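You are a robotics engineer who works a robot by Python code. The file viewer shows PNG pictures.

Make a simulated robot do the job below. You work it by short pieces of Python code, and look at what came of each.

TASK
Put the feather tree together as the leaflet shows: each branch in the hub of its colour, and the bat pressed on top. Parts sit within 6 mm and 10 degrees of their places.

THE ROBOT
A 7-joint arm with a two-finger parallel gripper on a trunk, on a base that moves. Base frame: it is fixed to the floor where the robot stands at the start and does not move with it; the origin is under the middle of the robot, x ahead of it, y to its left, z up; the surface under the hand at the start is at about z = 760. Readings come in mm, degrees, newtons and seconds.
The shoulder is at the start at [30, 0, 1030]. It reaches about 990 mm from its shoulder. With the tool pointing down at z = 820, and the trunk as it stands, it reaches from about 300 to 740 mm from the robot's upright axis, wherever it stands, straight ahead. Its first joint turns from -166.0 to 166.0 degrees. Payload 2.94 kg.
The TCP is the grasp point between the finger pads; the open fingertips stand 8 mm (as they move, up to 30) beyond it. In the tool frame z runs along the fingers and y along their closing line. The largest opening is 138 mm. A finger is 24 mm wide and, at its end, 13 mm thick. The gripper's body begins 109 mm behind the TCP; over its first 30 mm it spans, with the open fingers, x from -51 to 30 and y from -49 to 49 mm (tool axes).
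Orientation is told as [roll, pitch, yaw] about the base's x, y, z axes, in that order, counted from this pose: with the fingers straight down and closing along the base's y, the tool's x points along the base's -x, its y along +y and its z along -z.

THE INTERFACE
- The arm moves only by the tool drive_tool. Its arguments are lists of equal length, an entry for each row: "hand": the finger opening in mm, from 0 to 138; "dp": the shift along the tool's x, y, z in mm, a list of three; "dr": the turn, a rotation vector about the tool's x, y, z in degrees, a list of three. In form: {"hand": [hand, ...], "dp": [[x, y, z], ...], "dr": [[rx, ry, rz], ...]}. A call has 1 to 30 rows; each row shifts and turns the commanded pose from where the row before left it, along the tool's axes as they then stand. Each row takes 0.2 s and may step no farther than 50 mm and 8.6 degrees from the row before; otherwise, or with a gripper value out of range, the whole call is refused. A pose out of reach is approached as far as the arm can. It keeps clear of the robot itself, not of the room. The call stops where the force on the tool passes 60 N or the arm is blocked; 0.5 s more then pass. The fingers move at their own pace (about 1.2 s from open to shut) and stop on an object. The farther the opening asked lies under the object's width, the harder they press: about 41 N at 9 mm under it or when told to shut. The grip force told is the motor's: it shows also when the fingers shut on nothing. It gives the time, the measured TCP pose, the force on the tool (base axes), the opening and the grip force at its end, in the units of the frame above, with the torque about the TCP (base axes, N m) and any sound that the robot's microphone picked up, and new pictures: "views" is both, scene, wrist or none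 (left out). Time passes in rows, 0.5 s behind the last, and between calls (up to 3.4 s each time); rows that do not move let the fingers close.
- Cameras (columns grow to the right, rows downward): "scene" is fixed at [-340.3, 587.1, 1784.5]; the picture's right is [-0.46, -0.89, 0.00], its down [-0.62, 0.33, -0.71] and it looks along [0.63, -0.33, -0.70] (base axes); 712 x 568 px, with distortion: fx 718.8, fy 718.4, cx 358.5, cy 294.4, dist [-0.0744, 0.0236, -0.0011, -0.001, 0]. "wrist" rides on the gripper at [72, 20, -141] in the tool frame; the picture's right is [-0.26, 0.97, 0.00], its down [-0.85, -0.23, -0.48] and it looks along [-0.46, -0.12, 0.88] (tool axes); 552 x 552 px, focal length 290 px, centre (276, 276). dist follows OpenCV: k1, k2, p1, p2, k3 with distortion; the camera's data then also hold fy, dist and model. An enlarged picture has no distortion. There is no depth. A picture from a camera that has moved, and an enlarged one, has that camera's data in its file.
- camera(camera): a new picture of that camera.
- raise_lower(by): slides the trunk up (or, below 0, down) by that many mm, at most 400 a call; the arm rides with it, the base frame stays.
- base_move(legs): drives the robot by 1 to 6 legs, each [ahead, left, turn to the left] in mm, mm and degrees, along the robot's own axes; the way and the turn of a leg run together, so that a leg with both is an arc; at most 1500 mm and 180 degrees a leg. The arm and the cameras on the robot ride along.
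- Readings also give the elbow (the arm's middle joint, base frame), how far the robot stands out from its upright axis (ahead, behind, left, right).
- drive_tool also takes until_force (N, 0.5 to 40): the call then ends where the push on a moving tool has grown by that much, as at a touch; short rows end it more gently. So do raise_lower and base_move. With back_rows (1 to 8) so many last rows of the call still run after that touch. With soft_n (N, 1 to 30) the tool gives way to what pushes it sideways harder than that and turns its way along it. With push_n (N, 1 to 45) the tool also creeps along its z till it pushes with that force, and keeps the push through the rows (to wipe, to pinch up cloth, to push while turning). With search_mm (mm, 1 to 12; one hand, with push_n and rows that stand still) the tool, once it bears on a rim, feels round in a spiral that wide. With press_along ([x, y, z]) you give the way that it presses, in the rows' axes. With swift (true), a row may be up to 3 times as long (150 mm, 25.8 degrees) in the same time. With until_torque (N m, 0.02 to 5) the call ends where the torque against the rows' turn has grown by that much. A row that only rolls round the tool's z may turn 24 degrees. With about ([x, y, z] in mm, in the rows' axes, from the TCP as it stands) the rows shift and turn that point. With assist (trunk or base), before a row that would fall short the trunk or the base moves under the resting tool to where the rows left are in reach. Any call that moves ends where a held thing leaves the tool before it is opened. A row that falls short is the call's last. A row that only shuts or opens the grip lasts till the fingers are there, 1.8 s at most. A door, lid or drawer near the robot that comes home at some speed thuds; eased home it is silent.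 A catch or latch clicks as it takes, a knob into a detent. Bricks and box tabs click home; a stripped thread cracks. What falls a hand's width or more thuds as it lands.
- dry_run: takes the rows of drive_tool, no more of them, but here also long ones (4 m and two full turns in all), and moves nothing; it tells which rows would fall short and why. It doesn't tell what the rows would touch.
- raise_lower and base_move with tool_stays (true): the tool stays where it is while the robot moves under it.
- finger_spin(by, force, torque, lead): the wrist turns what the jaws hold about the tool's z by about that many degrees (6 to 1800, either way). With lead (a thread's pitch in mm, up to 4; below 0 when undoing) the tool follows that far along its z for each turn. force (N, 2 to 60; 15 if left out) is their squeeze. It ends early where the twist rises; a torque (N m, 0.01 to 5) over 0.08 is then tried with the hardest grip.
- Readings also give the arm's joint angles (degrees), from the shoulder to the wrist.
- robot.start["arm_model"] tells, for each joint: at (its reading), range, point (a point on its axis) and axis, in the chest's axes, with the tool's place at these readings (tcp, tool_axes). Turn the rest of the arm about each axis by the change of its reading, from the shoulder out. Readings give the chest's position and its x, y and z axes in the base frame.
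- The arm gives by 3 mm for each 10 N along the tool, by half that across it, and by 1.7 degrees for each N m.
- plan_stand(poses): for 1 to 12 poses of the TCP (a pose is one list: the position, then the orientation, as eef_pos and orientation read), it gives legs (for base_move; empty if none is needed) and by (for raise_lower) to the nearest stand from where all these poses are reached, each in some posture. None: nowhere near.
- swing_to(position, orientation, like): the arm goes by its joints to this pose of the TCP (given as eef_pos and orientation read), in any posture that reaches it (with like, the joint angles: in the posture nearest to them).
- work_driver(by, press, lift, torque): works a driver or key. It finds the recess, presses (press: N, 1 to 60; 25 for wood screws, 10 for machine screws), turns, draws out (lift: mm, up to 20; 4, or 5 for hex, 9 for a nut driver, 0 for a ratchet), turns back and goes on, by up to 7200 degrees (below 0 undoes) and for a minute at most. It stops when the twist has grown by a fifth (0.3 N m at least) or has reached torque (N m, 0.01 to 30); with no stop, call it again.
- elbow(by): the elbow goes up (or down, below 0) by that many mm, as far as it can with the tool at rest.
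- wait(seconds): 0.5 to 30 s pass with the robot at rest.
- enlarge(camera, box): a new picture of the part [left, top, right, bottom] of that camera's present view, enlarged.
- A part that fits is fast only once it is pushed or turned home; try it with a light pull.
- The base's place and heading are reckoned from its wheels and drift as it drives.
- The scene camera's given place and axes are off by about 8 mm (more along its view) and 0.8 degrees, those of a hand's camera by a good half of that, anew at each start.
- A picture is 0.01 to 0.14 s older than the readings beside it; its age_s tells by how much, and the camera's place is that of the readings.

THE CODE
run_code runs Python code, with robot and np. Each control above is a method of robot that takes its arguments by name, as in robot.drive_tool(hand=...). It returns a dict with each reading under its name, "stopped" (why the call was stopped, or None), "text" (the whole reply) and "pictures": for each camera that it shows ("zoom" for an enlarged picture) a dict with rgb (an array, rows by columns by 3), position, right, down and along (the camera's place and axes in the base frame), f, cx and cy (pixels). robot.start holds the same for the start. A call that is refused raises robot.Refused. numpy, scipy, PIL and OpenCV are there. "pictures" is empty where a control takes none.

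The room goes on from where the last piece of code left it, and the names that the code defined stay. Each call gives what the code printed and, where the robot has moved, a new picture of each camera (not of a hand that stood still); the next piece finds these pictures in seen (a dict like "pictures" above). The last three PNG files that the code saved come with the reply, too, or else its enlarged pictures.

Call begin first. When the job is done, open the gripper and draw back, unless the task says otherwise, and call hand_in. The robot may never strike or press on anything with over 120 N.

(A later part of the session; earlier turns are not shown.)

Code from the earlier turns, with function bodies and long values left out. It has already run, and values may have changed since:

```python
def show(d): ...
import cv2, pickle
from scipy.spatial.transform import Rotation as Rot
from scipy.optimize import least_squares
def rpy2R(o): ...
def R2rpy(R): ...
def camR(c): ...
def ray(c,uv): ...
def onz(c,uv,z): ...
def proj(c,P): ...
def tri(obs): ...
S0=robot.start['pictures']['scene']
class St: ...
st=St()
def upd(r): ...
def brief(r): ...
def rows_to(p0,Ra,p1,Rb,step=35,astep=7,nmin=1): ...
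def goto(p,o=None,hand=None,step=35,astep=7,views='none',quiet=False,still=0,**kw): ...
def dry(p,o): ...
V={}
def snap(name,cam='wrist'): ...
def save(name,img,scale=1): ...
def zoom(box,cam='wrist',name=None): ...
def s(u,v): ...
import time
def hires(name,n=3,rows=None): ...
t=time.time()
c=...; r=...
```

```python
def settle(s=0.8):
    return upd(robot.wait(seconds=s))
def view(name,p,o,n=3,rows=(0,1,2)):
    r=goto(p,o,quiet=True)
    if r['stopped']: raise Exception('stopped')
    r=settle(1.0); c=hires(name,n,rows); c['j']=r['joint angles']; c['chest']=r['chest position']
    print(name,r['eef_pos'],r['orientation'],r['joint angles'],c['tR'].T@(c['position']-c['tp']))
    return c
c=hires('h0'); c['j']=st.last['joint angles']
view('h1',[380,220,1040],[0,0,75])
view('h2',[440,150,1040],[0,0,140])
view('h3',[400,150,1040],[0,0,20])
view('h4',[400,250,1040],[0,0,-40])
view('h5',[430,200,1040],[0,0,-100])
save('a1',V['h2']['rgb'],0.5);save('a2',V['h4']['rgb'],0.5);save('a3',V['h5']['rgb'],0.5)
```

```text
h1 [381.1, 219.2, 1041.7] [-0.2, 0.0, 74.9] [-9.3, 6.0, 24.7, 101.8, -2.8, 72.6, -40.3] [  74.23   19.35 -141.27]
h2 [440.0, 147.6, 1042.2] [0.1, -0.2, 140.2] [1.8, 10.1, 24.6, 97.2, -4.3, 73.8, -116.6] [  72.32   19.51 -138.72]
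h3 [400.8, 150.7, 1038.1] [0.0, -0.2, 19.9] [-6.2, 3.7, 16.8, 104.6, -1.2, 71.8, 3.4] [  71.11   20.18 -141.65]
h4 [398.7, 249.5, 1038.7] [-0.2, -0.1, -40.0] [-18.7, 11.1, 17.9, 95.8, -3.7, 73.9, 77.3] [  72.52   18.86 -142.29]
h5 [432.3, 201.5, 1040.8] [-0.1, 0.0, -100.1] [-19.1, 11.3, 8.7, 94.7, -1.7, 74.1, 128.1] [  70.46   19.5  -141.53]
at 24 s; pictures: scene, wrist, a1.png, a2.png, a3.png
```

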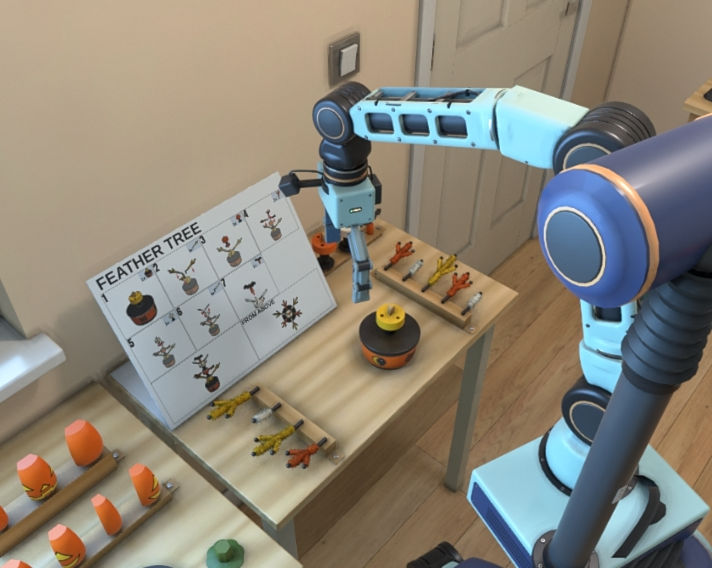

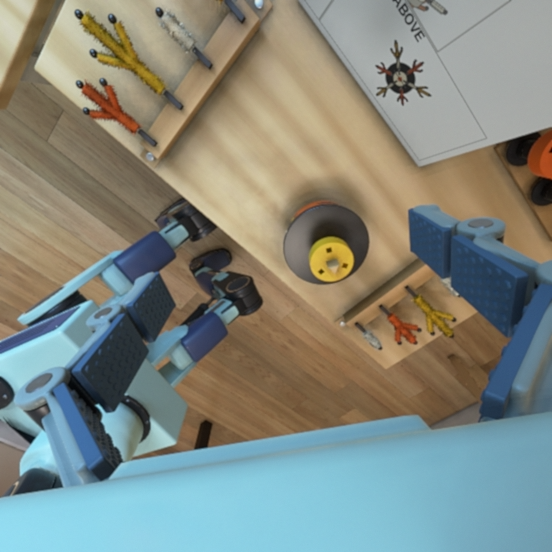

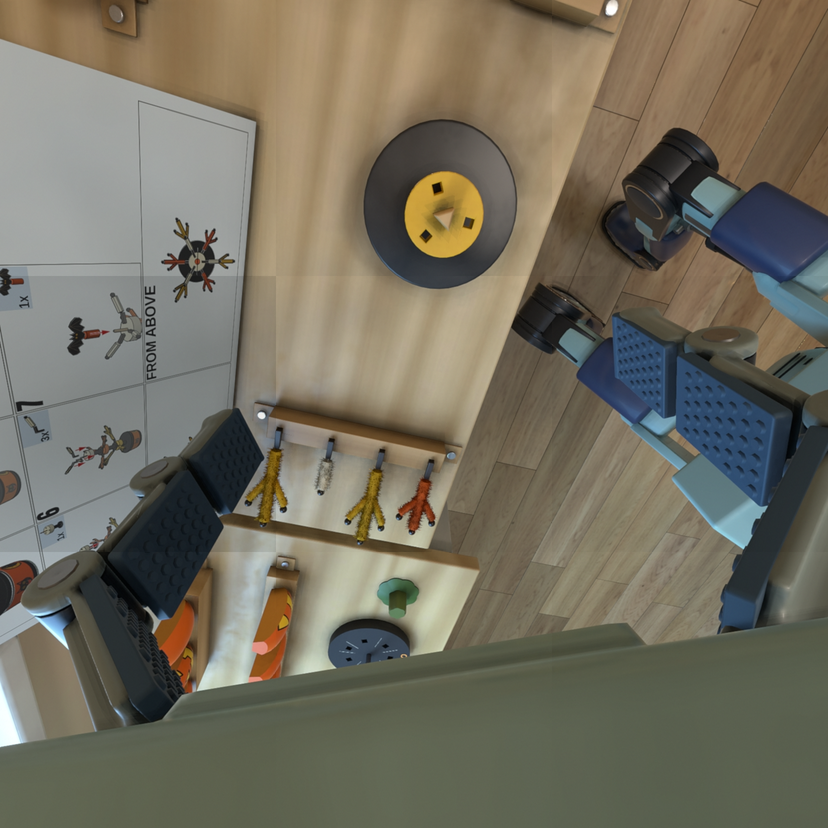

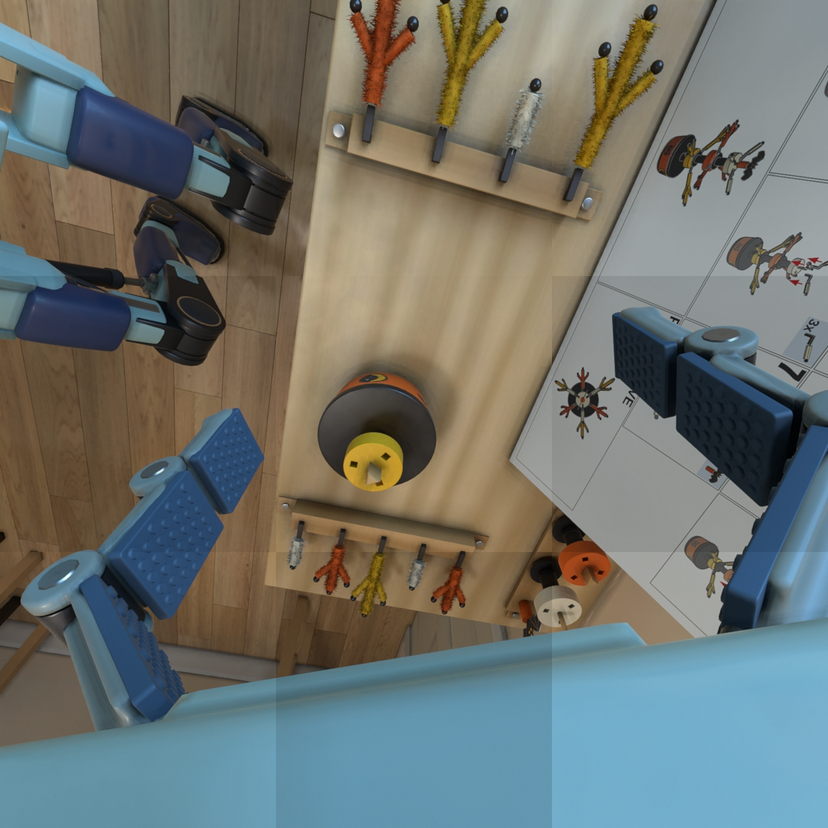

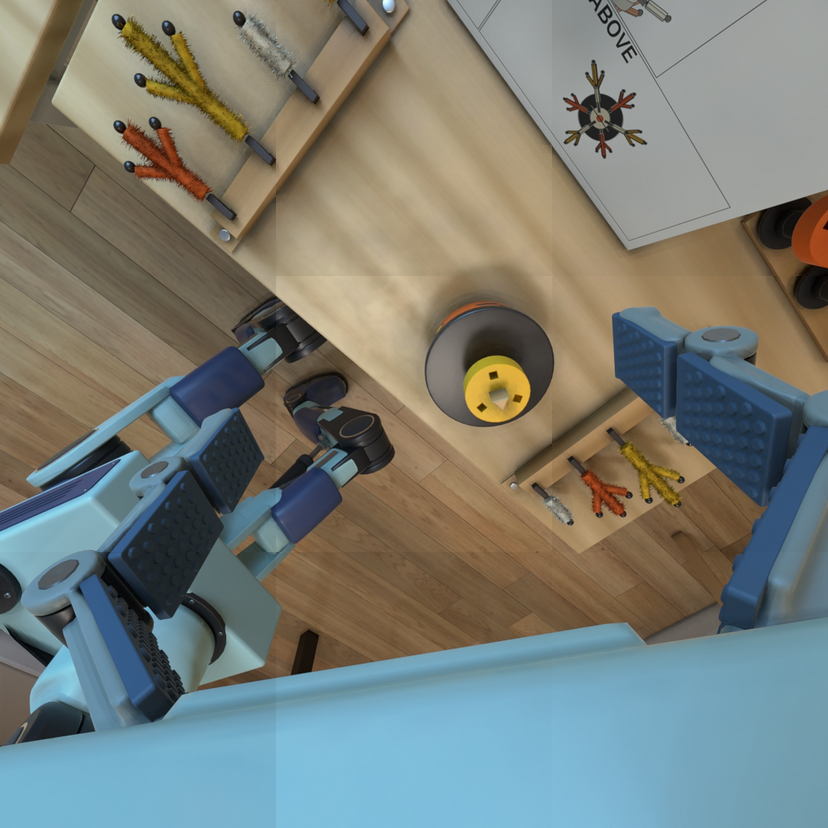

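```python
def tiltR(yaw,pitch=0,roll=0): # yaw about z, then pitch/roll in yawed frame
    return [roll,pitch,yaw]
view('h6',[480,-30,1020],[0,0,-40])
view('h7',[600,0,1020],[0,0,20])
view('h8',[520,20,1020],[0,25,20])
view('h9',[420,120,1020],[0,-20,20])
view('h10',[420,120,1020],[25,0,20])
view('h11',[420,120,1020],[-25,0,20])
save('a1',V['h6']['rgb'],0.6);save('a2',V['h7']['rgb'],0.6);save('a3',V['h8']['rgb'],0.6)
```

```text
h6 [479.7, -31.8, 1019.0] [0.2, -0.2, -40.2] [5.6, 11.9, 1.7, 97.5, -0.4, 70.2, 36.4] [  72.57   17.7  -140.49]
h7 [601.4, -0.6, 1019.2] [-0.1, 0.2, 20.2] [6.8, 32.6, 11.4, 67.5, -6.3, 80.7, -16.4] [  74.33   20.32 -140.88]
h8 [517.1, 19.8, 1021.4] [0.1, 24.6, 20.1] [-0.5, 37.7, 9.6, 62.6, -10.7, 104.4, -11.3] [  72.96   18.9  -138.9 ]
h9 [419.5, 121.7, 1017.9] [0.1, -19.6, 20.0] [-17.4, -7.7, -0.9, 122.7, 1.6, 45.4, -4.4] [  72.09   18.72 -142.3 ]
h10 [421.4, 118.5, 1022.7] [25.2, -0.1, 19.9] [-10.1, 10.3, -9.9, 103.8, 26.2, 76.6, -28.2] [  71.4    19.22 -141.29]
h11 [419.1, 120.3, 1019.4] [-25.3, 0.1, 20.1] [-33.5, 8.5, -0.2, 106.4, -25.7, 73.1, 22.6] [  72.54   19.59 -140.85]
at 42 s; pictures: scene, wrist, a1.png, a2.png, a3.png
```

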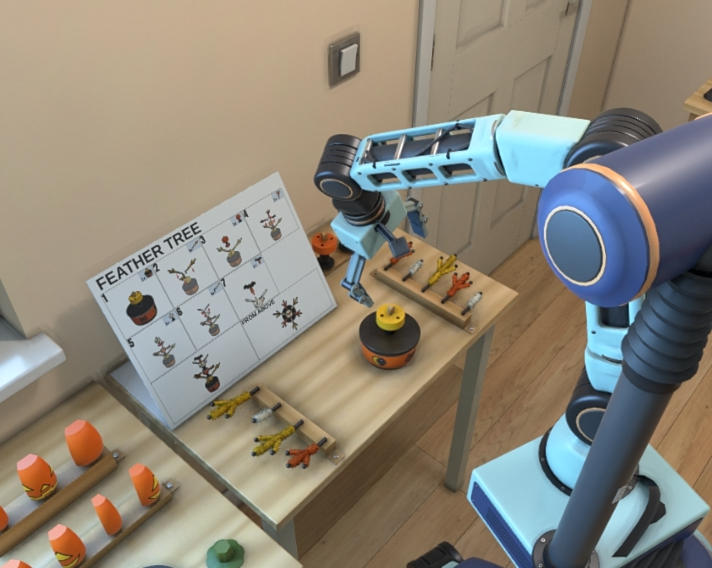

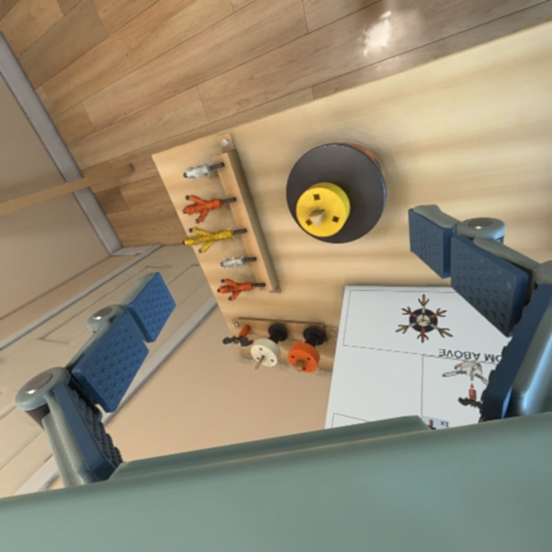

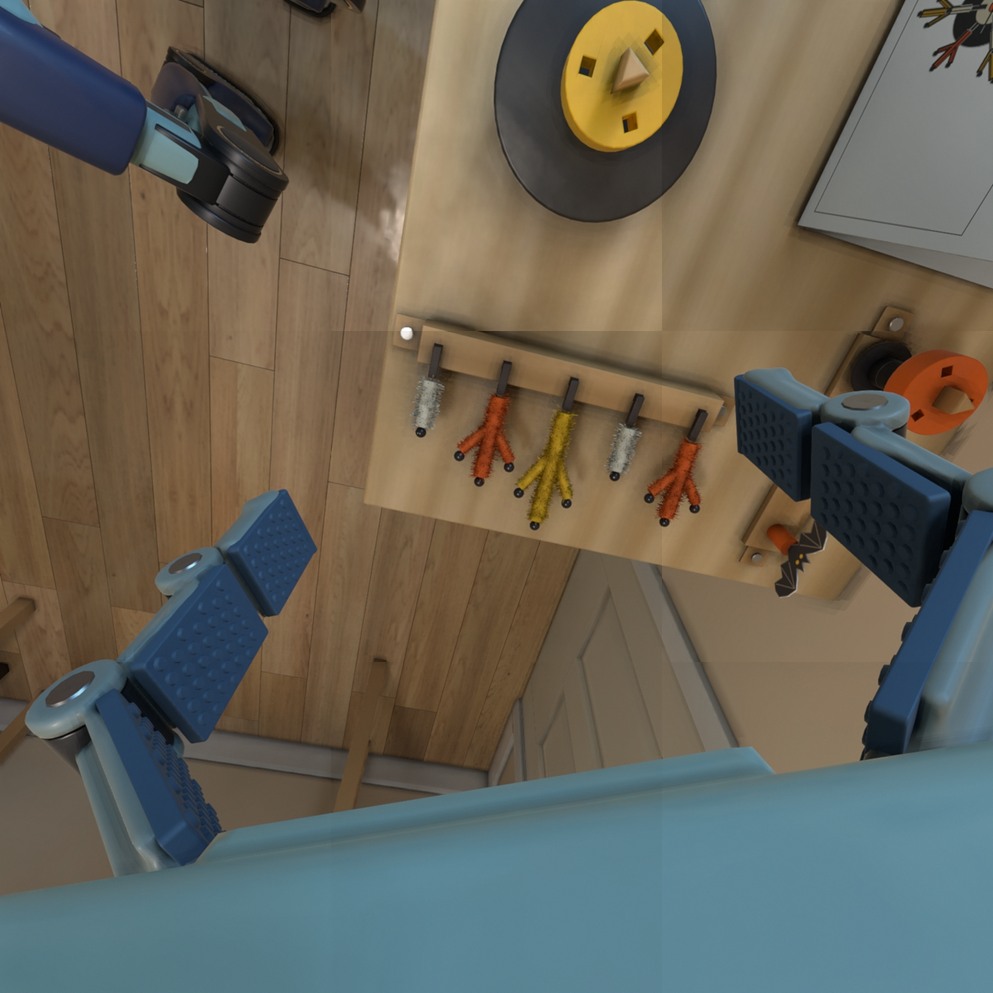

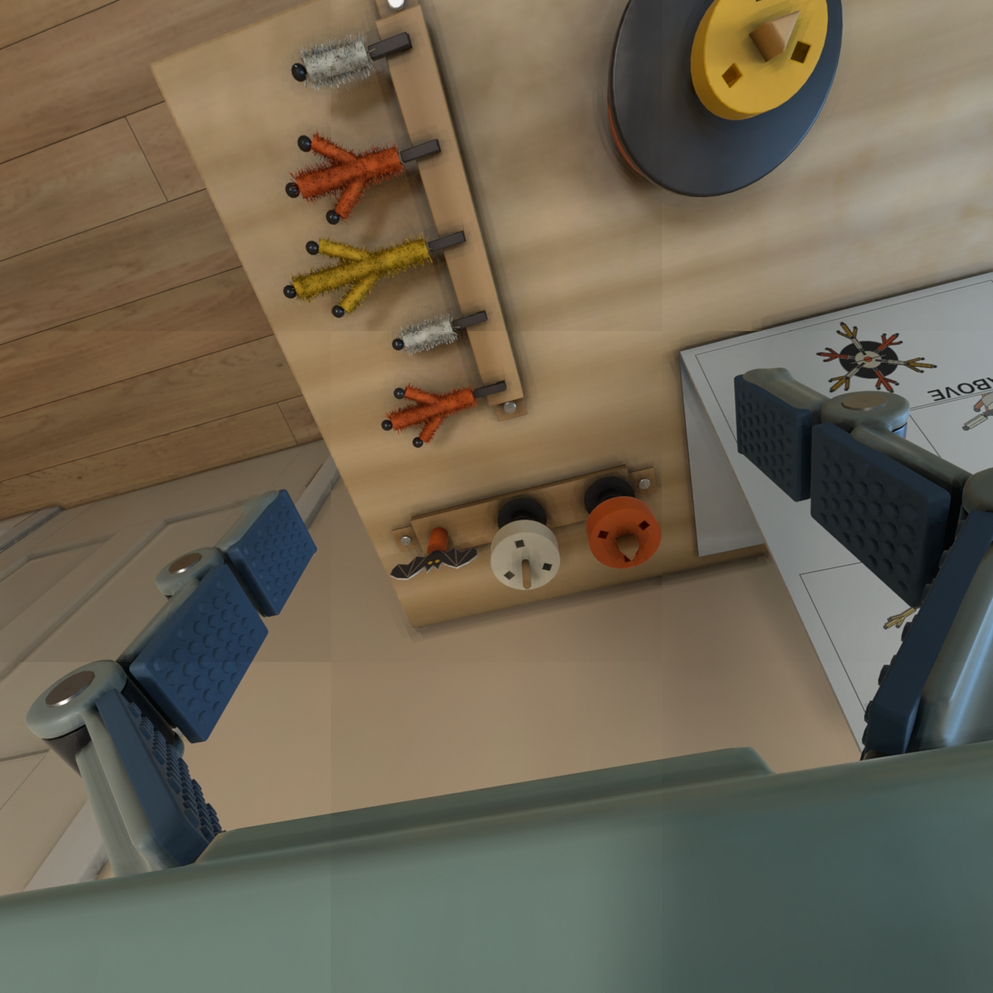

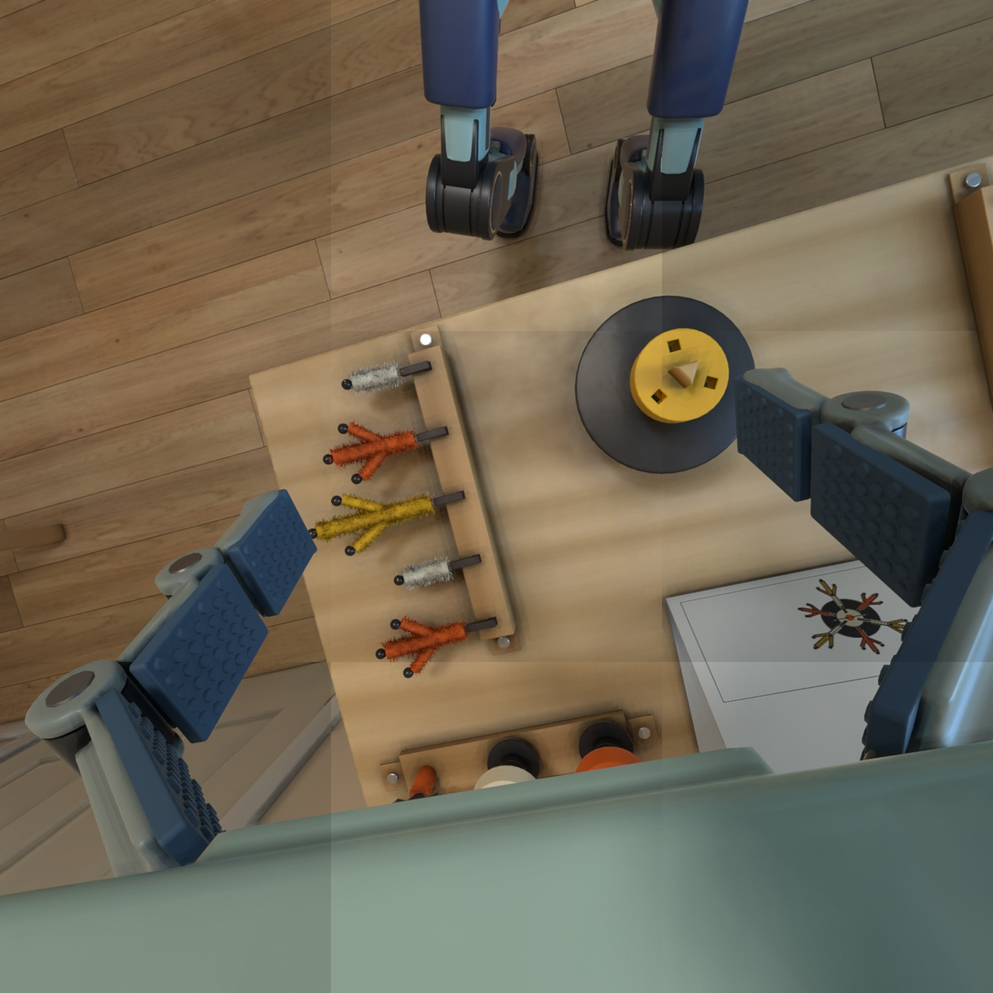

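```python
names=['h%d'%i for i in range(12)]
mask=np.full((1656,1656),255,np.uint8)
k=1656/993
for poly in [[(0,885),(100,865),(15,720),(40,665),(120,650),(150,565),(285,480),(328,550),(280,630),(215,750),(235,820),(750,735),(850,745),(860,690),(900,610),(800,510),(725,455),(725,365),(790,360),(993,440),(993,993),(0,993)]]:
    cv2.fillPoly(mask,[(np.array(poly)*k).astype(np.int32)],0)
sift=cv2.SIFT_create(nfeatures=9000,contrastThreshold=0.015)
def feats(c):
    g=cv2.cvtColor(c['rgb'],cv2.COLOR_RGB2GRAY)
    kp,de=sift.detectAndCompute(g,mask)
    de=np.sqrt(de/(de.sum(1,keepdims=True)+1e-9))
    return np.array([p.pt for p in kp])+0.5-0.25,de.astype(np.float32),np.array([p.size for p in kp])
F={n:feats(V[n]) for n in names}
print({n:len(F[n][0]) for n in names})
def rays(c,uv):
    d=np.c_[(uv[:,0]-c['cx'])/c['f'],(uv[:,1]-c['cy'])/c['f'],np.ones(len(uv))]@camR(c)
    return d/np.linalg.norm(d,axis=1,keepdims=True)
bf=cv2.BFMatcher()
M=[]
for i,a in enumerate(names):
    for b in names[i+1:]:
        m=bf.knnMatch(F[a][1],F[b][1],k=2)
        m=np.array([(x.queryIdx,x.trainIdx) for x,y in m if x.distance<0.75*y.distance])
        if len(m)<10: continue
        ua,ub=F[a][0][m[:,0]],F[b][0][m[:,1]]
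        da,db=rays(V[a],ua),rays(V[b],ub); t=V[b]['position']-V[a]['position']
        n=np.cross(da,db); nn=np.linalg.norm(n,axis=1)
        dist=(n@t)/nn; sa=(np.cross(t,db)*n).sum(1)/nn**2
        P=V[a]['position']+da*sa[:,None]
        ok=(np.abs(dist)<0.025*np.abs(sa))&(sa>100)&(P[:,2]>700)&(P[:,2]<1100)&(F[a][2][m[:,0]]<14)
        if ok.sum()>=8:
            E,inl=cv2.findEssentialMat((ua[ok]-828)/870.4,(ub[ok]-828)/870.4,np.eye(3),cv2.RANSAC,0.999,1.2/870)
            idx=np.where(ok)[0][inl.ravel()>0]
            M.append((a,b,m[idx])); 
print([(a,b,len(m)) for a,b,m in M])
```

```text
{'h0': 4471, 'h1': 3534, 'h2': 3451, 'h3': 3807, 'h4': 5155, 'h5': 4548, 'h6': 2629, 'h7': 2615, 'h8': 2888, 'h9': 4549, 'h10': 4208, 'h11': 2519}
[('h0', 'h1', 488), ('h0', 'h2', 176), ('h0', 'h3', 359), ('h0', 'h4', 245), ('h0', 'h5', 69), ('h0', 'h6', 12), ('h0', 'h7', 19), ('h0', 'h8', 8), ('h0', 'h9', 474), ('h0', 'h10', 447), ('h0', 'h11', 165), ('h1', 'h2', 280), ('h1', 'h3', 340), ('h1', 'h4', 159), ('h1', 'h5', 57), ('h1', 'h7', 13), ('h1', 'h8', 10), ('h1', 'h9', 254), ('h1', 'h10', 439), ('h1', 'h11', 101), ('h2', 'h3', 316), ('h2', 'h4', 101), ('h2', 'h5', 166), ('h2', 'h6', 11), ('h2', 'h7', 67), ('h2', 'h8', 36), ('h2', 'h9', 211), ('h2', 'h10', 365), ('h2', 'h11', 195), ('h3', 'h4', 207), ('h3', 'h5', 127), ('h3', 'h6', 39), ('h3', 'h7', 66), ('h3', 'h8', 32), ('h3', 'h9', 354), ('h3', 'h10', 395), ('h3', 'h11', 308), ('h4', 'h5', 111), ('h4', 'h6', 12), ('h4', 'h7', 16), ('h4', 'h8', 12), ('h4', 'h9', 125), ('h4', 'h10', 123), ('h4', 'h11', 112), ('h5', 'h6', 12), ('h5', 'h7', 10), ('h5', 'h8', 13), ('h5', 'h9', 97), ('h5', 'h10', 107), ('h5', 'h11', 161), ('h6', 'h7', 70), ('h6', 'h8', 64), ('h6', 'h9', 19), ('h6', 'h10', 15), ('h6', 'h11', 30), ('h7', 'h8', 244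), ('h7', 'h9', 32), ('h7', 'h10', 52), ('h7', 'h11', 79), ('h8', 'h9', 17), ('h8', 'h10', 33), ('h8', 'h11', 32), ('h9', 'h10', 427), ('h9', 'h11', 280), ('h10', 'h11', 149)]
at 42 s; pictures: none, as the robot has not moved
```

```python
idx={n:i for i,n in enumerate(names)}
def nrm(c,uv): 
    d=np.c_[(uv[:,0]-c['cx'])/c['f'],(uv[:,1]-c['cy'])/c['f'],np.ones(len(uv))]; return d/np.linalg.norm(d,axis=1,keepdims=True)
IA=np.concatenate([[idx[a]]*len(m) for a,b,m in M]);IB=np.concatenate([[idx[b]]*len(m) for a,b,m in M])
DA=np.concatenate([nrm(V[a],F[a][0][m[:,0]]) for a,b,m in M]);DB=np.concatenate([nrm(V[b],F[b][0][m[:,1]]) for a,b,m in M])
def orth(R): u,_,v=np.linalg.svd(R); return u@v
CR=np.array([orth(camR(V[n]).T) for n in names]);CP=np.array([V[n]['position'] for n in names])
TR=np.array([V[n]['tR'] for n in names]);TP=np.array([V[n]['tp'] for n in names])
def epi(R,P):
    a=np.einsum('nij,nj->ni',R[IA],DA);b=np.einsum('nij,nj->ni',R[IB],DB);t=P[IB]-P[IA]
    e=(np.cross(a,b)*t).sum(1)
    return 870*e/np.sqrt((np.cross(t,a)**2).sum(1)+(np.cross(t,b)**2).sum(1))
def poses(x):
    x=x.reshape(-1,6); return CR@Rot.from_rotvec(x[:,3:],degrees=True).as_matrix(), CP+np.einsum('nij,nj->ni',CR,x[:,:3])
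# rigid model
f=lambda x: epi(*poses(np.tile(x,12)))
s1=least_squares(f,np.zeros(6),loss='cauchy',f_scale=1.0); print('rigid on cam data',s1.x,np.median(np.abs(s1.fun)))
def f2(x):
    X=x[6:].reshape(-1,6)
    return np.r_[epi(*poses((X+x[:6]).ravel())),(X/np.array([3,3,3,.5,.5,.5])).ravel()*0.3]
s2=least_squares(f2,np.r_[s1.x,np.zeros(72)],loss='cauchy',f_scale=0.5); print(s2.x[:6],np.median(np.abs(s2.fun[:-72])));print(s2.x[6:].reshape(-1,6))
FR,FP=poses((s2.x[6:].reshape(-1,6)+s2.x[:6]).ravel())
am=robot.start['arm_model']
def fk(j,chest):
    R=np.eye(3);t=np.zeros(3)
    for q,q0,p,a in zip(j,am['at'],am['point'],am['axis']):
        a=np.array(a);a=a/np.linalg.norm(a);Q=Rot.from_rotvec(a*(q-q0),degrees=True).as_matrix();p=np.array(p)
        t=t+R@(p-Q@p);R=R@Q
    return R@np.array(am['tool_axes']).T, R@np.array(am['tcp'])+t+np.array(chest)
V['h0']['chest']=[-0.3,0.6,1028.5]
JR,JP=map(np.array,zip(*[fk(V[n]['j'],V[n]['chest']) for n in names]))
def fit(R,P,lab):
    def g(x):
        W=Rot.from_rotvec(x[9:12],degrees=True).as_matrix()
        Rc=R@(TR[0].T@CR[0])@Rot.from_rotvec(x[3:6],degrees=True).as_matrix() if lab!='cam' else R@Rot.from_rotvec(x[3:6],degrees=True).as_matrix()
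        Pc=P+R@x[:3]
        Pf=((FP-FP.mean(0))*(1+x[12]/100))@W.T+FP.mean(0)+x[6:9]
        return np.c_[Pc-Pf,5*Rot.from_matrix(np.transpose(Rc,(0,2,1))@W@FR).as_rotvec(degrees=True)].ravel()
    s=least_squares(g,np.zeros(13));print(lab,s.x,'rms',np.sqrt((s.fun.reshape(-1,6)**2).mean(0))/[1,1,1,5,5,5]);return s
fc=fit(CR,CP,'cam');ft=fit(TR,TP,'tcp');fj=fit(JR,JP,'joint')
```

```text
rigid on cam data [-3.47  3.34  5.11 -0.08 -0.05  0.09] 0.638873367094022
[-3.38  3.14  4.29 -0.09  0.   -0.04] 0.10825647992231122
[[ 0.21 -0.19  0.1   0.04  0.05  0.02]
 [ 0.67  0.82  0.78 -0.02 -0.   -0.01]
 [ 0.4  -0.36 -1.05 -0.07  0.05  0.02]
 [-1.47 -0.47 -0.33  0.01  0.02  0.02]
 [-0.63  0.6   0.81  0.08  0.04  0.06]
 [-0.44 -0.5   0.37  0.04 -0.04  0.02]
 [ 0.6   0.02 -0.4   0.03 -0.08 -0.07]
 [-1.38  0.13  0.4  -0.06  0.13 -0.  ]
 [ 1.85  0.45 -1.18  0.03 -0.05  0.1 ]
 [ 0.18 -0.17  0.42 -0.01 -0.06 -0.08]
 [-0.01 -1.02 -0.05 -0.07 -0.07 -0.05]
 [ 0.04  0.68  0.08  0.01  0.   -0.02]]
cam [-3.37  3.15  4.26 -0.08 -0.   -0.03 -0.    0.    0.02  0.01  0.01 -0.01  0.01] rms [0.41 1.01 0.47 0.05 0.06 0.05]
tcp [  68.52   14.89 -139.26   -0.02    0.12   -0.23    0.34    0.56    0.49   -0.04   -0.06    0.1     0.44] rms [0.46 0.57 0.59 0.06 0.08 0.07]
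joint [  68.86   15.11 -139.28   -0.03    0.19   -0.28   -0.04    1.25   -0.67   -0.01   -0.05    0.19    0.28] rms [0.34 0.39 0.32 0.05 0.05 0.06]
at 42 s; pictures: none, as the robot has not moved
```

```python
# nominal camera-in-tool (as reported), averaged
NR=Rot.from_matrix(np.transpose(TR,(0,2,1))@CR).mean().as_matrix(); Np=np.einsum('nji,nj->ni',TR,CP-TP).mean(0)
print(Np, (JP-TP).mean(0),(JP-TP).std(0),Rot.from_matrix(np.transpose(TR,(0,2,1))@JR).as_rotvec(degrees=True).mean(0))
dJ=(JP-TP).mean(0)
def fuse(j,chest,tp,tR,c=None):
    Rj,pj=fk(j,chest); Rs=[Rj,tR];ps=[pj-dJ,tp];w=[.55,.25]
    if c is not None:
        Rc=orth(camR(c).T)@NR.T; Rs.append(Rc); ps.append(c['position']-Rc@Np); w.append(.2)
    w=np.array(w)/sum(w)
    return Rot.from_matrix(np.array(Rs)).mean(weights=w).as_matrix(), w@np.array(ps)
UR,UP=map(np.array,zip(*[fuse(V[n]['j'],V[n]['chest'],V[n]['tp'],V[n]['tR'],V[n]) for n in names]))
def poses2(x):
    X=x[6:].reshape(-1,6)
    Rt=UR@Rot.from_rotvec(X[:,3:],degrees=True).as_matrix(); Pt=UP+X[:,:3]
    return Rt@NR@Rot.from_rotvec(x[3:6],degrees=True).as_matrix(), Pt+Rt@x[:3]
def f3(x):
    e=epi(*poses2(x))/0.2; e=np.sign(e)*np.sqrt(2*np.log1p(e*e/2))
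    return np.r_[e,(x[6:].reshape(-1,6)/np.array([.3,.3,.3,.04,.04,.04])).ravel()]
x0=np.r_[68.7,15,-139.3,np.zeros(75)]
s3=least_squares(lambda x:np.r_[epi(*poses2(x))/0.2,(x[6:].reshape(-1,6)/np.array([.3,.3,.3,.04,.04,.04])).ravel()*.3],x0,loss='soft_l1')
s3=least_squares(f3,s3.x)
print(s3.x[:6],np.sqrt(np.diag(np.linalg.inv(s3.jac.T@s3.jac)))[:6]); print(np.sqrt((s3.x[6:].reshape(-1,6)**2).mean(0)),np.median(np.abs(epi(*poses2(s3.x)))))
XP=s3.x[:3].copy();XR=NR@Rot.from_rotvec(s3.x[3:6],degrees=True).as_matrix()
def setpose(c,R,P):
    if 'raw' not in c: c['raw']={k:c[k] for k in ['position','right','down','along']}
    c['position']=P;c['right'],c['down'],c['along']=R.T
FR,FP=poses2(s3.x)
for n,R,P in zip(names,FR,FP): setpose(V[n],R,P)
def ortho(c,ctr,z,half,res=0.15,yaw=0):
    # top view resampled on plane z; image right = +x(rot), up = +y(rot)
    n=int(2*half/res); g=(np.arange(n)+.5)*res-half; X,Y=np.meshgrid(g,-g)
    cs,sn=np.cos(np.radians(yaw)),np.sin(np.radians(yaw))
    P=np.c_[ctr[0]+(cs*X-sn*Y).ravel(),ctr[1]+(sn*X+cs*Y).ravel(),np.full(n*n,z)]
    uv=(proj(c,P)-.5).astype(np.float32).reshape(n,n,2)
    return cv2.remap(c['rgb'],uv[...,0],uv[...,1],cv2.INTER_CUBIC)
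def crop(c,P,half,scale):
    u,v=proj(c,P)[0]; u0,v0=int(u-half),int(v-half)
    A=np.array([[scale,0,-scale*u0+(scale-1)/2],[0,scale,-scale*v0+(scale-1)/2]],float)
    d=dict(c); d['rgb']=cv2.warpAffine(c['rgb'],A,(int(2*half*scale),)*2,flags=cv2.INTER_CUBIC)
    d['f']=c['f']*scale;d['cx']=(c['cx']-u0)*scale;d['cy']=(c['cy']-v0)*scale
    if 'fy' in d: d['fy']=c['fy']*scale
    return d
def grid(ims,nc):
    ims=list(ims)
    while len(ims)%nc: ims.append(np.zeros_like(ims[0]))
    return np.vstack([np.hstack(ims[i:i+nc]) for i in range(0,len(ims),nc)])
save('a1',grid([crop(V[n],[448,101,865],100,2)['rgb'] for n in ['h2','h3','h4','h5','h6','h8','h9','h10','h11']],3))
```

```text
[  72.38   19.16 -141.01] [-0.11  0.53 -1.18] [0.66 0.56 0.73] [ 0.01  0.02 -0.01]
[  68.76   14.9  -139.11   -0.12    0.07   -0.16] [0.14 0.13 0.4  0.02 0.02 0.03]
[0.19 0.3  0.2  0.04 0.03 0.03] 0.10819535971827428
at 42 s; pictures: a1.png
```

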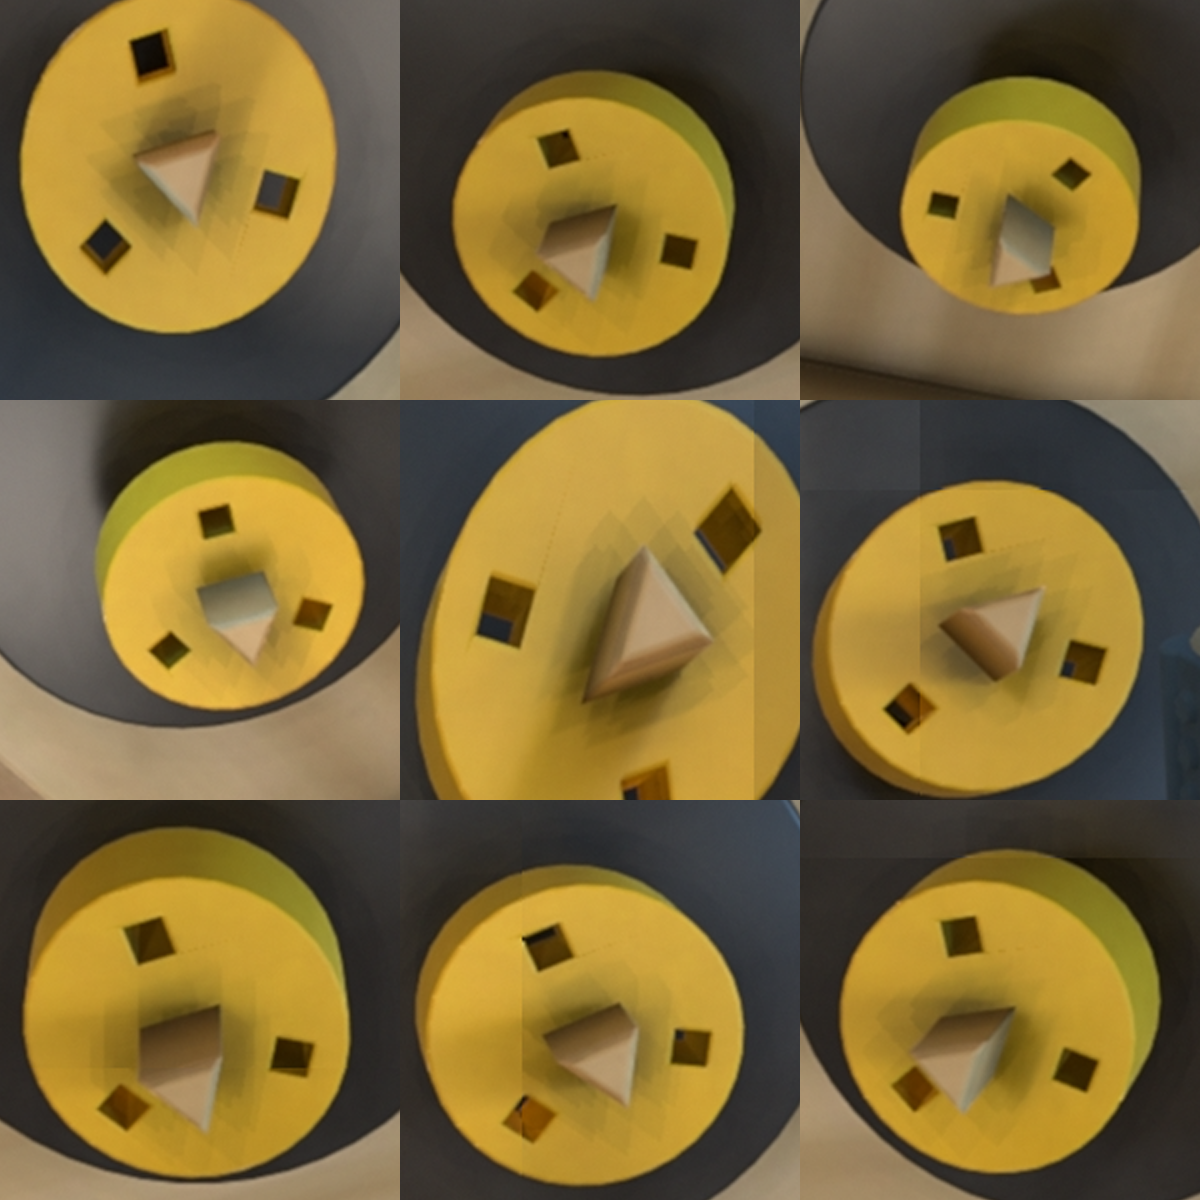

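```python
C={n:crop(V[n],[448,101,865],100,2) for n in ['h2','h3','h4','h5','h6','h8','h9','h10','h11']}
def o(n,u,v): return (C[n],(u%400,v%400))
HF=tri([o('h2',277,194),o('h3',559,148),o('h4',943,205),o('h5',169,650),o('h6',507,610),o('h8',961,538),o('h9',150,940),o('h10',549,947),o('h11',962,936)])
HL=tri([o('h2',106,246),o('h3',679,251),o('h4',1071,174),o('h5',216,521),o('h6',728,528),o('h8',1084,662),o('h9',292,1056),o('h10',691,1047),o('h11',1076,1070)])
HR=tri([o('h2',153,56),o('h3',535,291),o('h5',313,614),o('h8',910,709),o('h9',124,1107),o('h10',529,1119)])
print(HF,HL,HR,sep='\n'); hc=(HF[0]+HL[0]+HR[0])/3; print(hc)
for H in (HF,HL,HR): d=H[0]-hc; print(np.hypot(*d[:2]),np.degrees(np.arctan2(d[1],d[0])))
print('pegtop',tri([o('h2',183,171),o('h3',584,252),o('h8',1012,622),o('h9',187,1077),o('h10',603,1055),o('h11',970,1058)]))
save('a1',grid([ortho(V[n],hc,hc[2],35,0.175) for n in ['h2','h8','h10','h9']],2))
save('a2',grid([crop(V[n],[325,355,800],150,2)['rgb'] for n in ['h0','h1','h4','h5']],2))
save('a3',grid([crop(V[n],[540,-80,800],150,2)['rgb'] for n in ['h3','h6','h7','h8']],2))
```

```text
(array([438.27,  92.93, 865.12]), [0.15, 0.0, 0.17, 0.17, 0.24, 0.18, 0.04, 0.08, 0.17])
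(array([456.73, 115.86, 865.08]), [0.19, 0.07, 0.16, 0.15, 0.27, 0.05, 0.09, 0.04, 0.18])
(array([467.47,  88.39, 865.  ]), [0.08, 0.08, 0.11, 0.06, 0.03, 0.09])
[454.16  99.06 865.07]
17.027390124429065 -158.91119518843928
16.995881156094153 81.27472155279169
17.059439929899664 -38.72667481305083
pegtop (array([453.89,  99.4 , 877.08]), [0.82, 0.2, 1.13, 0.87, 0.5, 0.89])
at 42 s; pictures: a1.png, a2.png, a3.png
```

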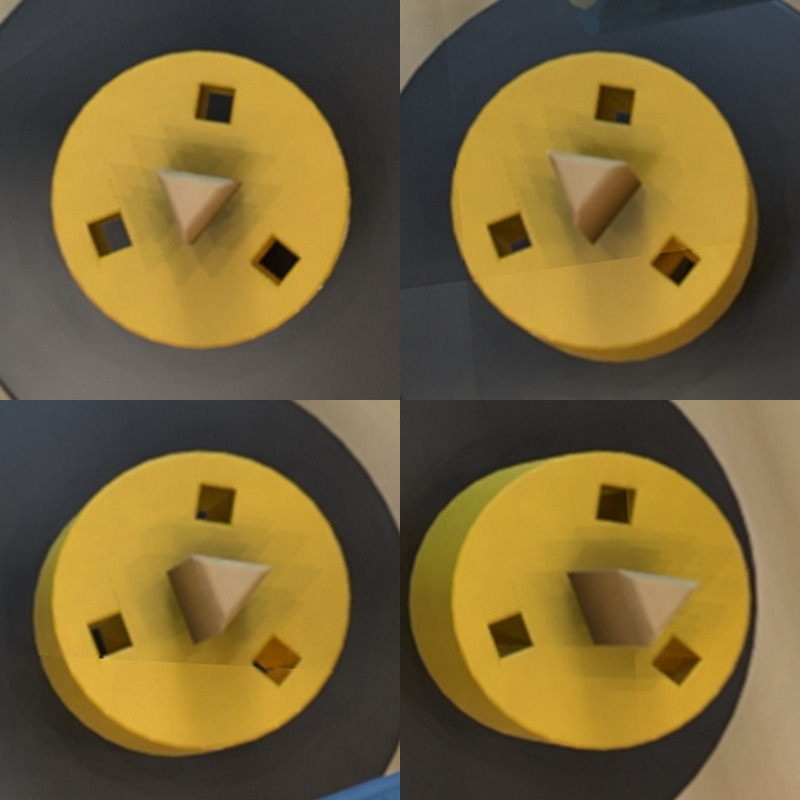

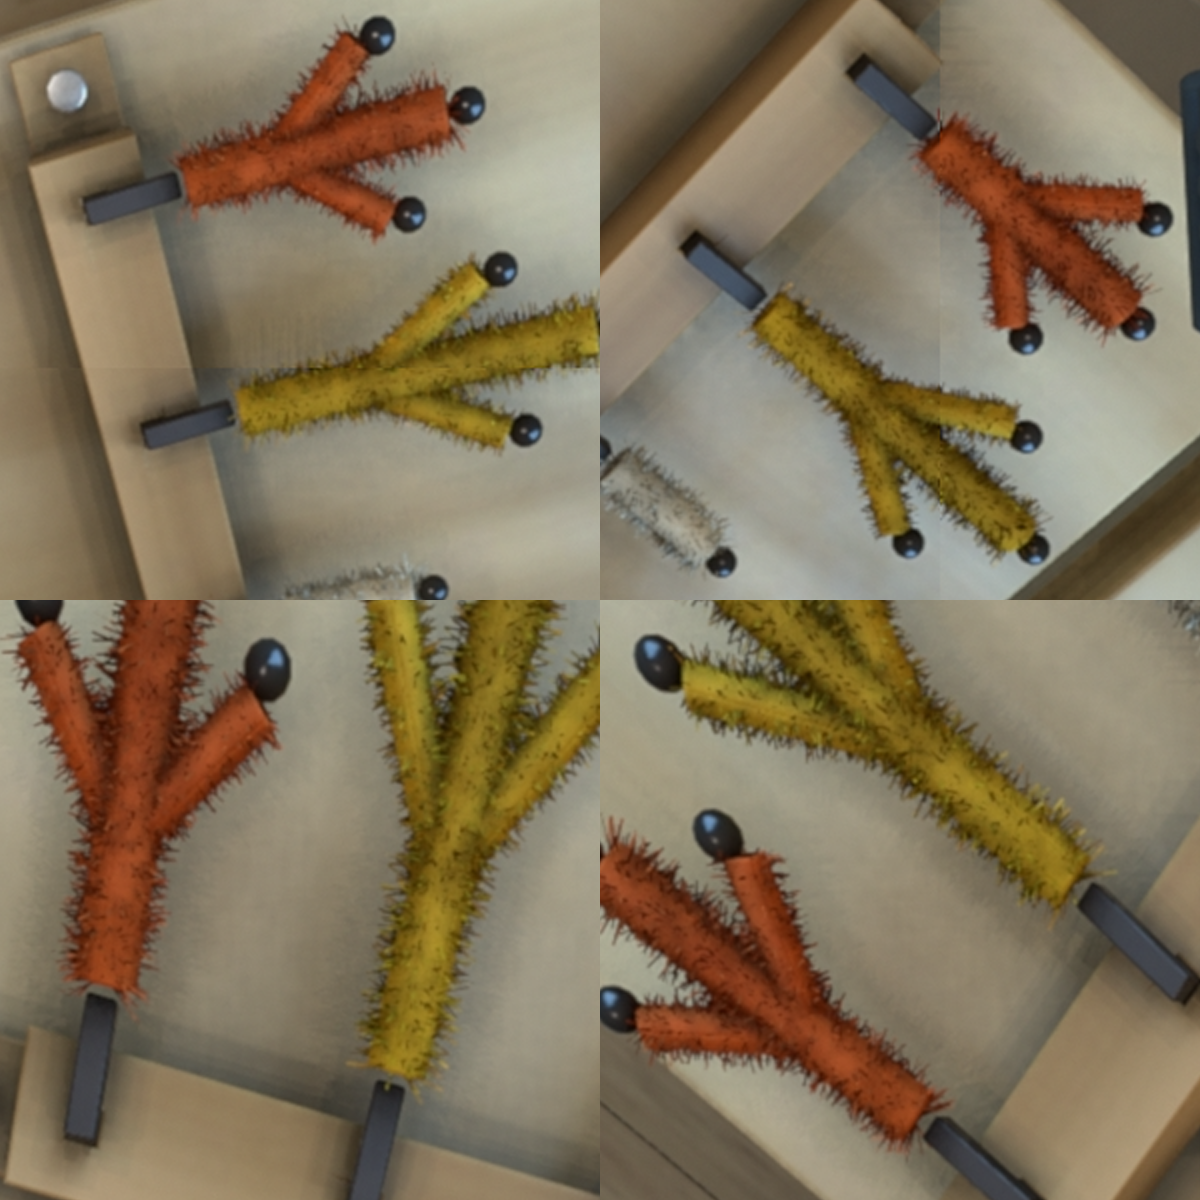

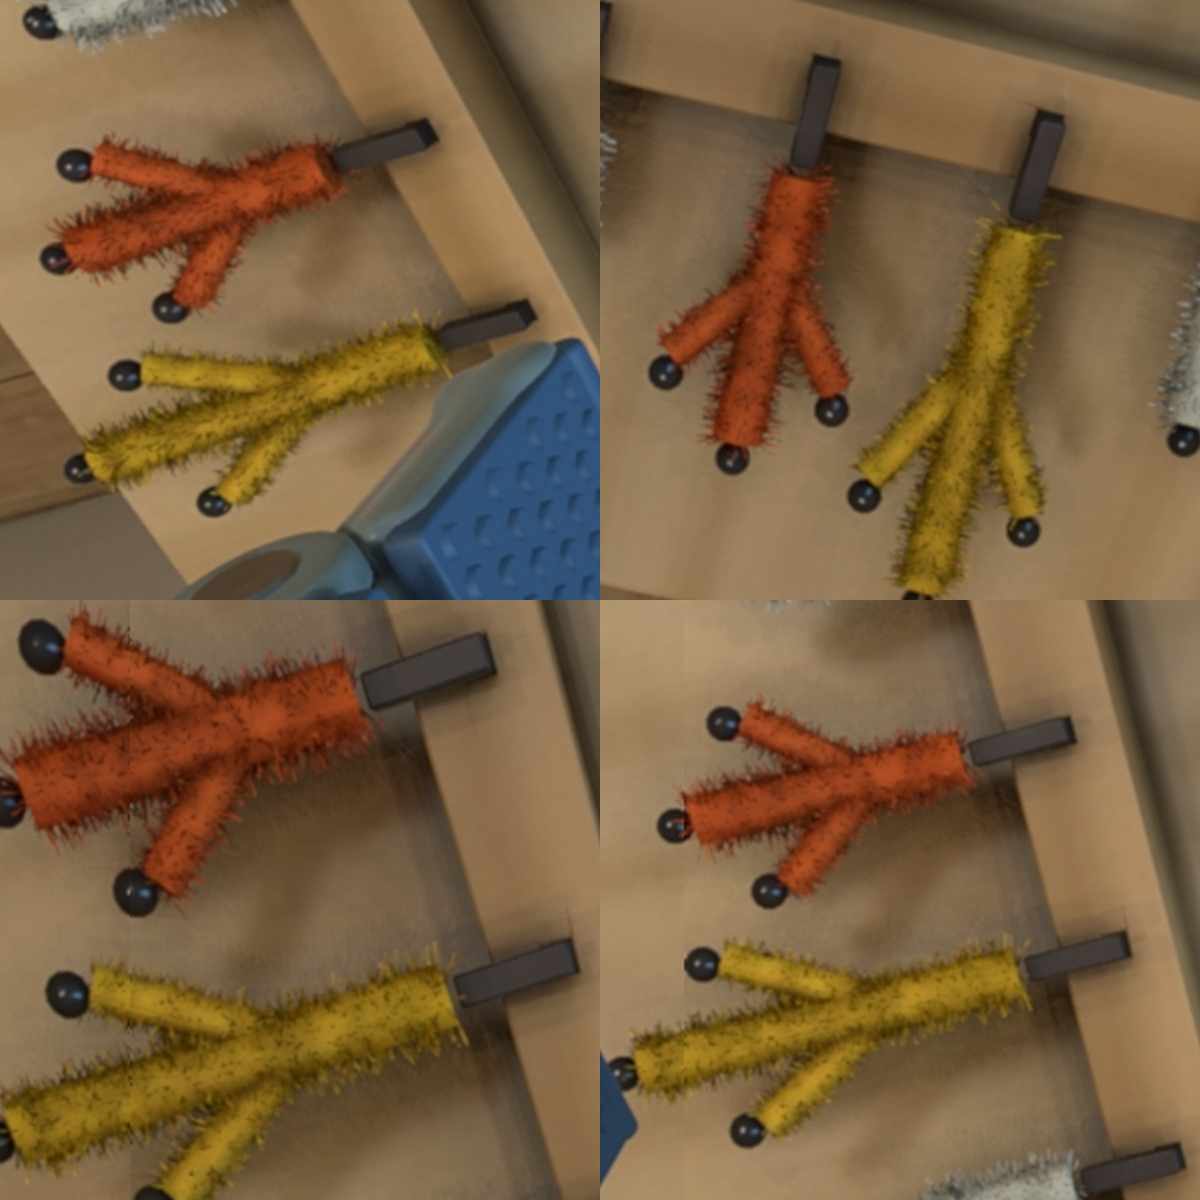

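```python
C={n:crop(V[n],[325,355,800],150,2) for n in ['h0','h1','h4','h5']}
def o(n,u,v): return (C[n],(u%600,v%600))
print('LO b1',tri([o('h0',377,35),o('h1',1155,218),o('h5',617,1008)]))
print('LO b2',tri([o('h0',408,214),o('h1',1025,338),o('h4',267,670),o('h5',717,834)]))
print('LO tip',tri([o('h0',467,104),o('h1',1137,323)]))
print('LY b1',tri([o('h0',501,269),o('h1',1026,437),o('h5',659,662)]))
print('LY b2',tri([o('h0',526,430),o('h1',908,542)]))
print('LO stem end',tri([o('h0',179,183),o('h1',927,129),o('h4',101,996),o('h5',936,1125)]))
print('LY stem end',tri([o('h0',232,413),o('h1',758,299),o('h4',389,1083),o('h5',1089,891)]))
C={n:crop(V[n],[540,-80,800],150,2) for n in ['h3','h6','h7','h8']}
print('RO b1',tri([o('h3',74,165),o('h6',665,372),o('h7',41,645),o('h8',723,723)]))
print('RO b2',tri([o('h3',170,307),o('h6',831,410),o('h7',136,892),o('h8',769,891)]))
print('RO tip',tri([o('h3',57,258),o('h6',732,458),o('h8',674,826)]))
print('RY b1',tri([o('h3',125,375),o('h6',864,495),o('h7',67,994),o('h8',702,964)]))
print('RY b2',tri([o('h3',213,502),o('h6',1023,531),o('h8',747,1130)]))
print('RY tip',tri([o('h3',80,468),o('h8',623,1073)]))
print('RO stem end',tri([o('h6',805,160),o('h7',365,690),o('h8',971,754),o('h3',333,158)]))
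print('RO stem start',tri([o('h6',825,68),o('h7',487,650),o('h8',1069,727),o('h3',420,131)]))
print('RY stem end',tri([o('h6',1025,210),o('h7',459,988),o('h8',1027,968)]))
print('RY stem start',tri([o('h6',1049,124),o('h7',572,954),o('h8',1124,943),o('h3',520,312)]))
r=goto([420,120,1020],[0,0,20],quiet=True)
```

```text
LO b1 (array([267.61, 362.46, 804.88]), [0.22, 0.11, 0.31])
LO b2 (array([303.31, 375.85, 805.15]), [0.32, 0.2, 0.1, 0.29])
LO tip (array([279.62, 384.29, 806.53]), [0.17, 0.17])
LY b1 (array([312.74, 398.3 , 809.2 ]), [0.14, 0.1, 0.17])
LY b2 (array([348.33, 411.8 , 808.85]), [0.02, 0.02])
LO stem end (array([302.56, 323.99, 788.12]), [0.17, 0.19, 0.47, 0.33])
LY stem end (array([354.13, 343.59, 788.34]), [0.46, 0.18, 0.51, 0.49])
RO b1 (array([ 505.47, -121.74,  805.9 ]), [0.16, 0.33, 0.11, 0.13])
RO b2 (array([ 541.04, -108.17,  805.58]), [0.05, 0.06, 0.07, 0.04])
RO tip (array([ 529.07, -130.2 ,  807.58]), [0.24, 0.24, 0.16])
RY b1 (array([ 558.47, -120.21,  809.65]), [0.15, 0.36, 0.15, 0.07])
RY b2 (array([ 593.84, -106.57,  809.95]), [0.01, 0.05, 0.05])
RY tip (array([ 584.13, -134.75,  813.27]), [0.2, 0.2])
RO stem end (array([505.8 , -69.53, 791.18]), [1.45, 0.3, 0.4, 1.1])
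RO stem start (array([497.71, -49.05, 789.84]), [0.66, 0.46, 0.59, 0.74])
RY stem end (array([552.46, -51.34, 790.2 ]), [1.39, 0.6, 0.88])
RY stem start (array([544.27, -31.29, 790.18]), [0.68, 0.56, 0.55, 0.75])
at 44 s; pictures: scene, wrist
```

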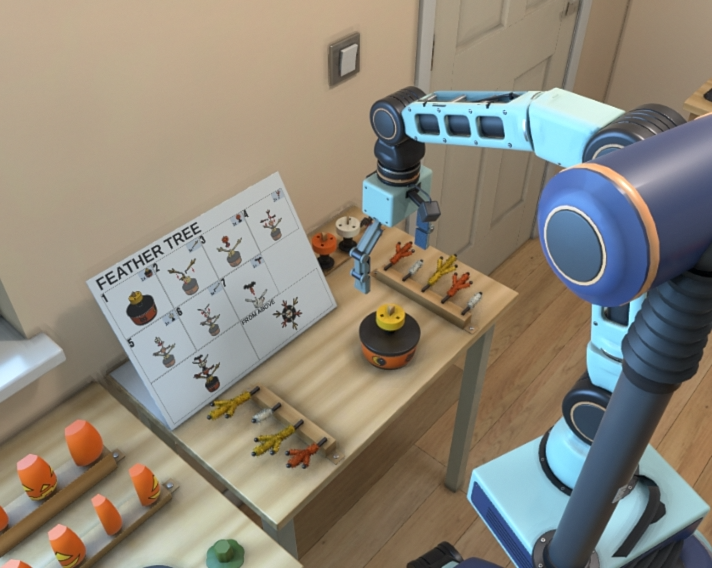

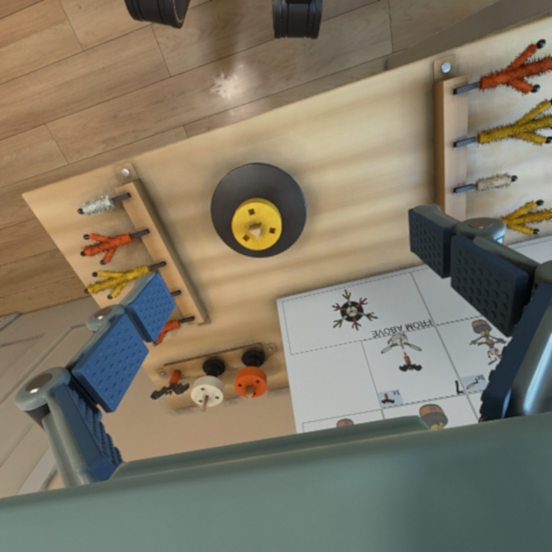

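```python
def hand(w,n=7,quiet=False,**kw):
    st.hand=w
    r=upd(robot.drive_tool(hand=[w]*n,dp=[[0,0,0]]*n,dr=[[0,0,0]]*n,**kw))
    if not quiet: brief(r)
    return r
def fix(c):
    # put the calibrated pose on a wrist picture
    r=st.last; raw=c.get('raw',c)
    R,p=fuse(r['joint angles'],r['chest position'],np.array(r['eef_pos']),rpy2R(r['orientation']),raw)
    c['tR'],c['tp']=R,p; setpose(c,R@XR,p+R@XP); return c
def here():
    c=fix(robot.camera(camera='wrist')['pictures']['wrist']); st.p,st.R=c['tp'].copy(),c['tR'].copy(); st.c=c; return c
def zat(P,w=92,name=None,cam='wrist'):
    c=here() if cam=='wrist' else S0
    u,v=proj(c,P)[0]
    if cam=='wrist':
        u=np.clip(u,w/2,552-w/2);v=np.clip(v,w/2,552-w/2)
        z=fix(zoom([u-w/2,v-w/2,u+w/2,v+w/2]))
    else: z=zoom([u-w*.625,v-w/2,u+w*.625,v+w/2],'scene')
    if name: V[name]=z
    return z
def tcam(c):
    d=dict(c); d['position']=XP.copy(); d['right'],d['down'],d['along']=XR.T; return d
def onplane(c,uv,p0,n):
    o_,d=ray(c,uv); n=np.array(n,float); return o_+d*((np.array(p0)-o_)@n)/(d@n)
def dry2(poses):
    dp=[];dr=[];p,R=st.p,st.R
    for q,o_ in poses:
        a,b=rows_to(p,R,np.array(q,float),rpy2R(o_),200,25);dp+=a;dr+=b;p,R=np.array(q,float),rpy2R(o_)
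    print(robot.dry_run(hand=[st.hand]*len(dp),dp=dp,dr=dr)['text'])
dry2([([407,81,950],[0,0,-70]),([407,81,950],[0,0,-159]),([407,81,880],[0,0,-159])])
print(robot.plan_stand(poses=[[407,81,880,0,0,-159]])['text'])
ims=[]
for w in (30,12):
    hand(w,8); settle(); z=zat(st.p+st.R@[0,0,10],138,'f%d'%w); ims.append(z['rgb'])
save('a1',grid(ims,2),1.3)
z=zat(st.p,80,'fs',cam='scene'); save('a2',z['rgb'])
```

```text
every row is in reach
legs: []
by: 0.0
t 46.5 pos [420.5, 120.2, 1021.4] ori [0.3, 0.0, 20.0] F [0.5, -1.3, -1.0] T [0.02, 0.0, 0.02] open 30.0 gf 0.1 stopped None
   > mean force: [0.18, 0.11, 0.04]
   > joints allow a turn about the tool's z of: [180.0, -170.0]
t 49.3 pos [420.5, 120.2, 1021.4] ori [0.3, 0.0, 20.0] F [-0.3, 0.0, 0.5] T [0.01, -0.02, 0.03] open 11.7 gf 0.0 stopped None
   > mean force: [-0.01, -0.01, 0.05]
   > joints allow a turn about the tool's z of: [180.0, -170.0]
at 50 s; pictures: scene, wrist, a1.png, a2.png
```

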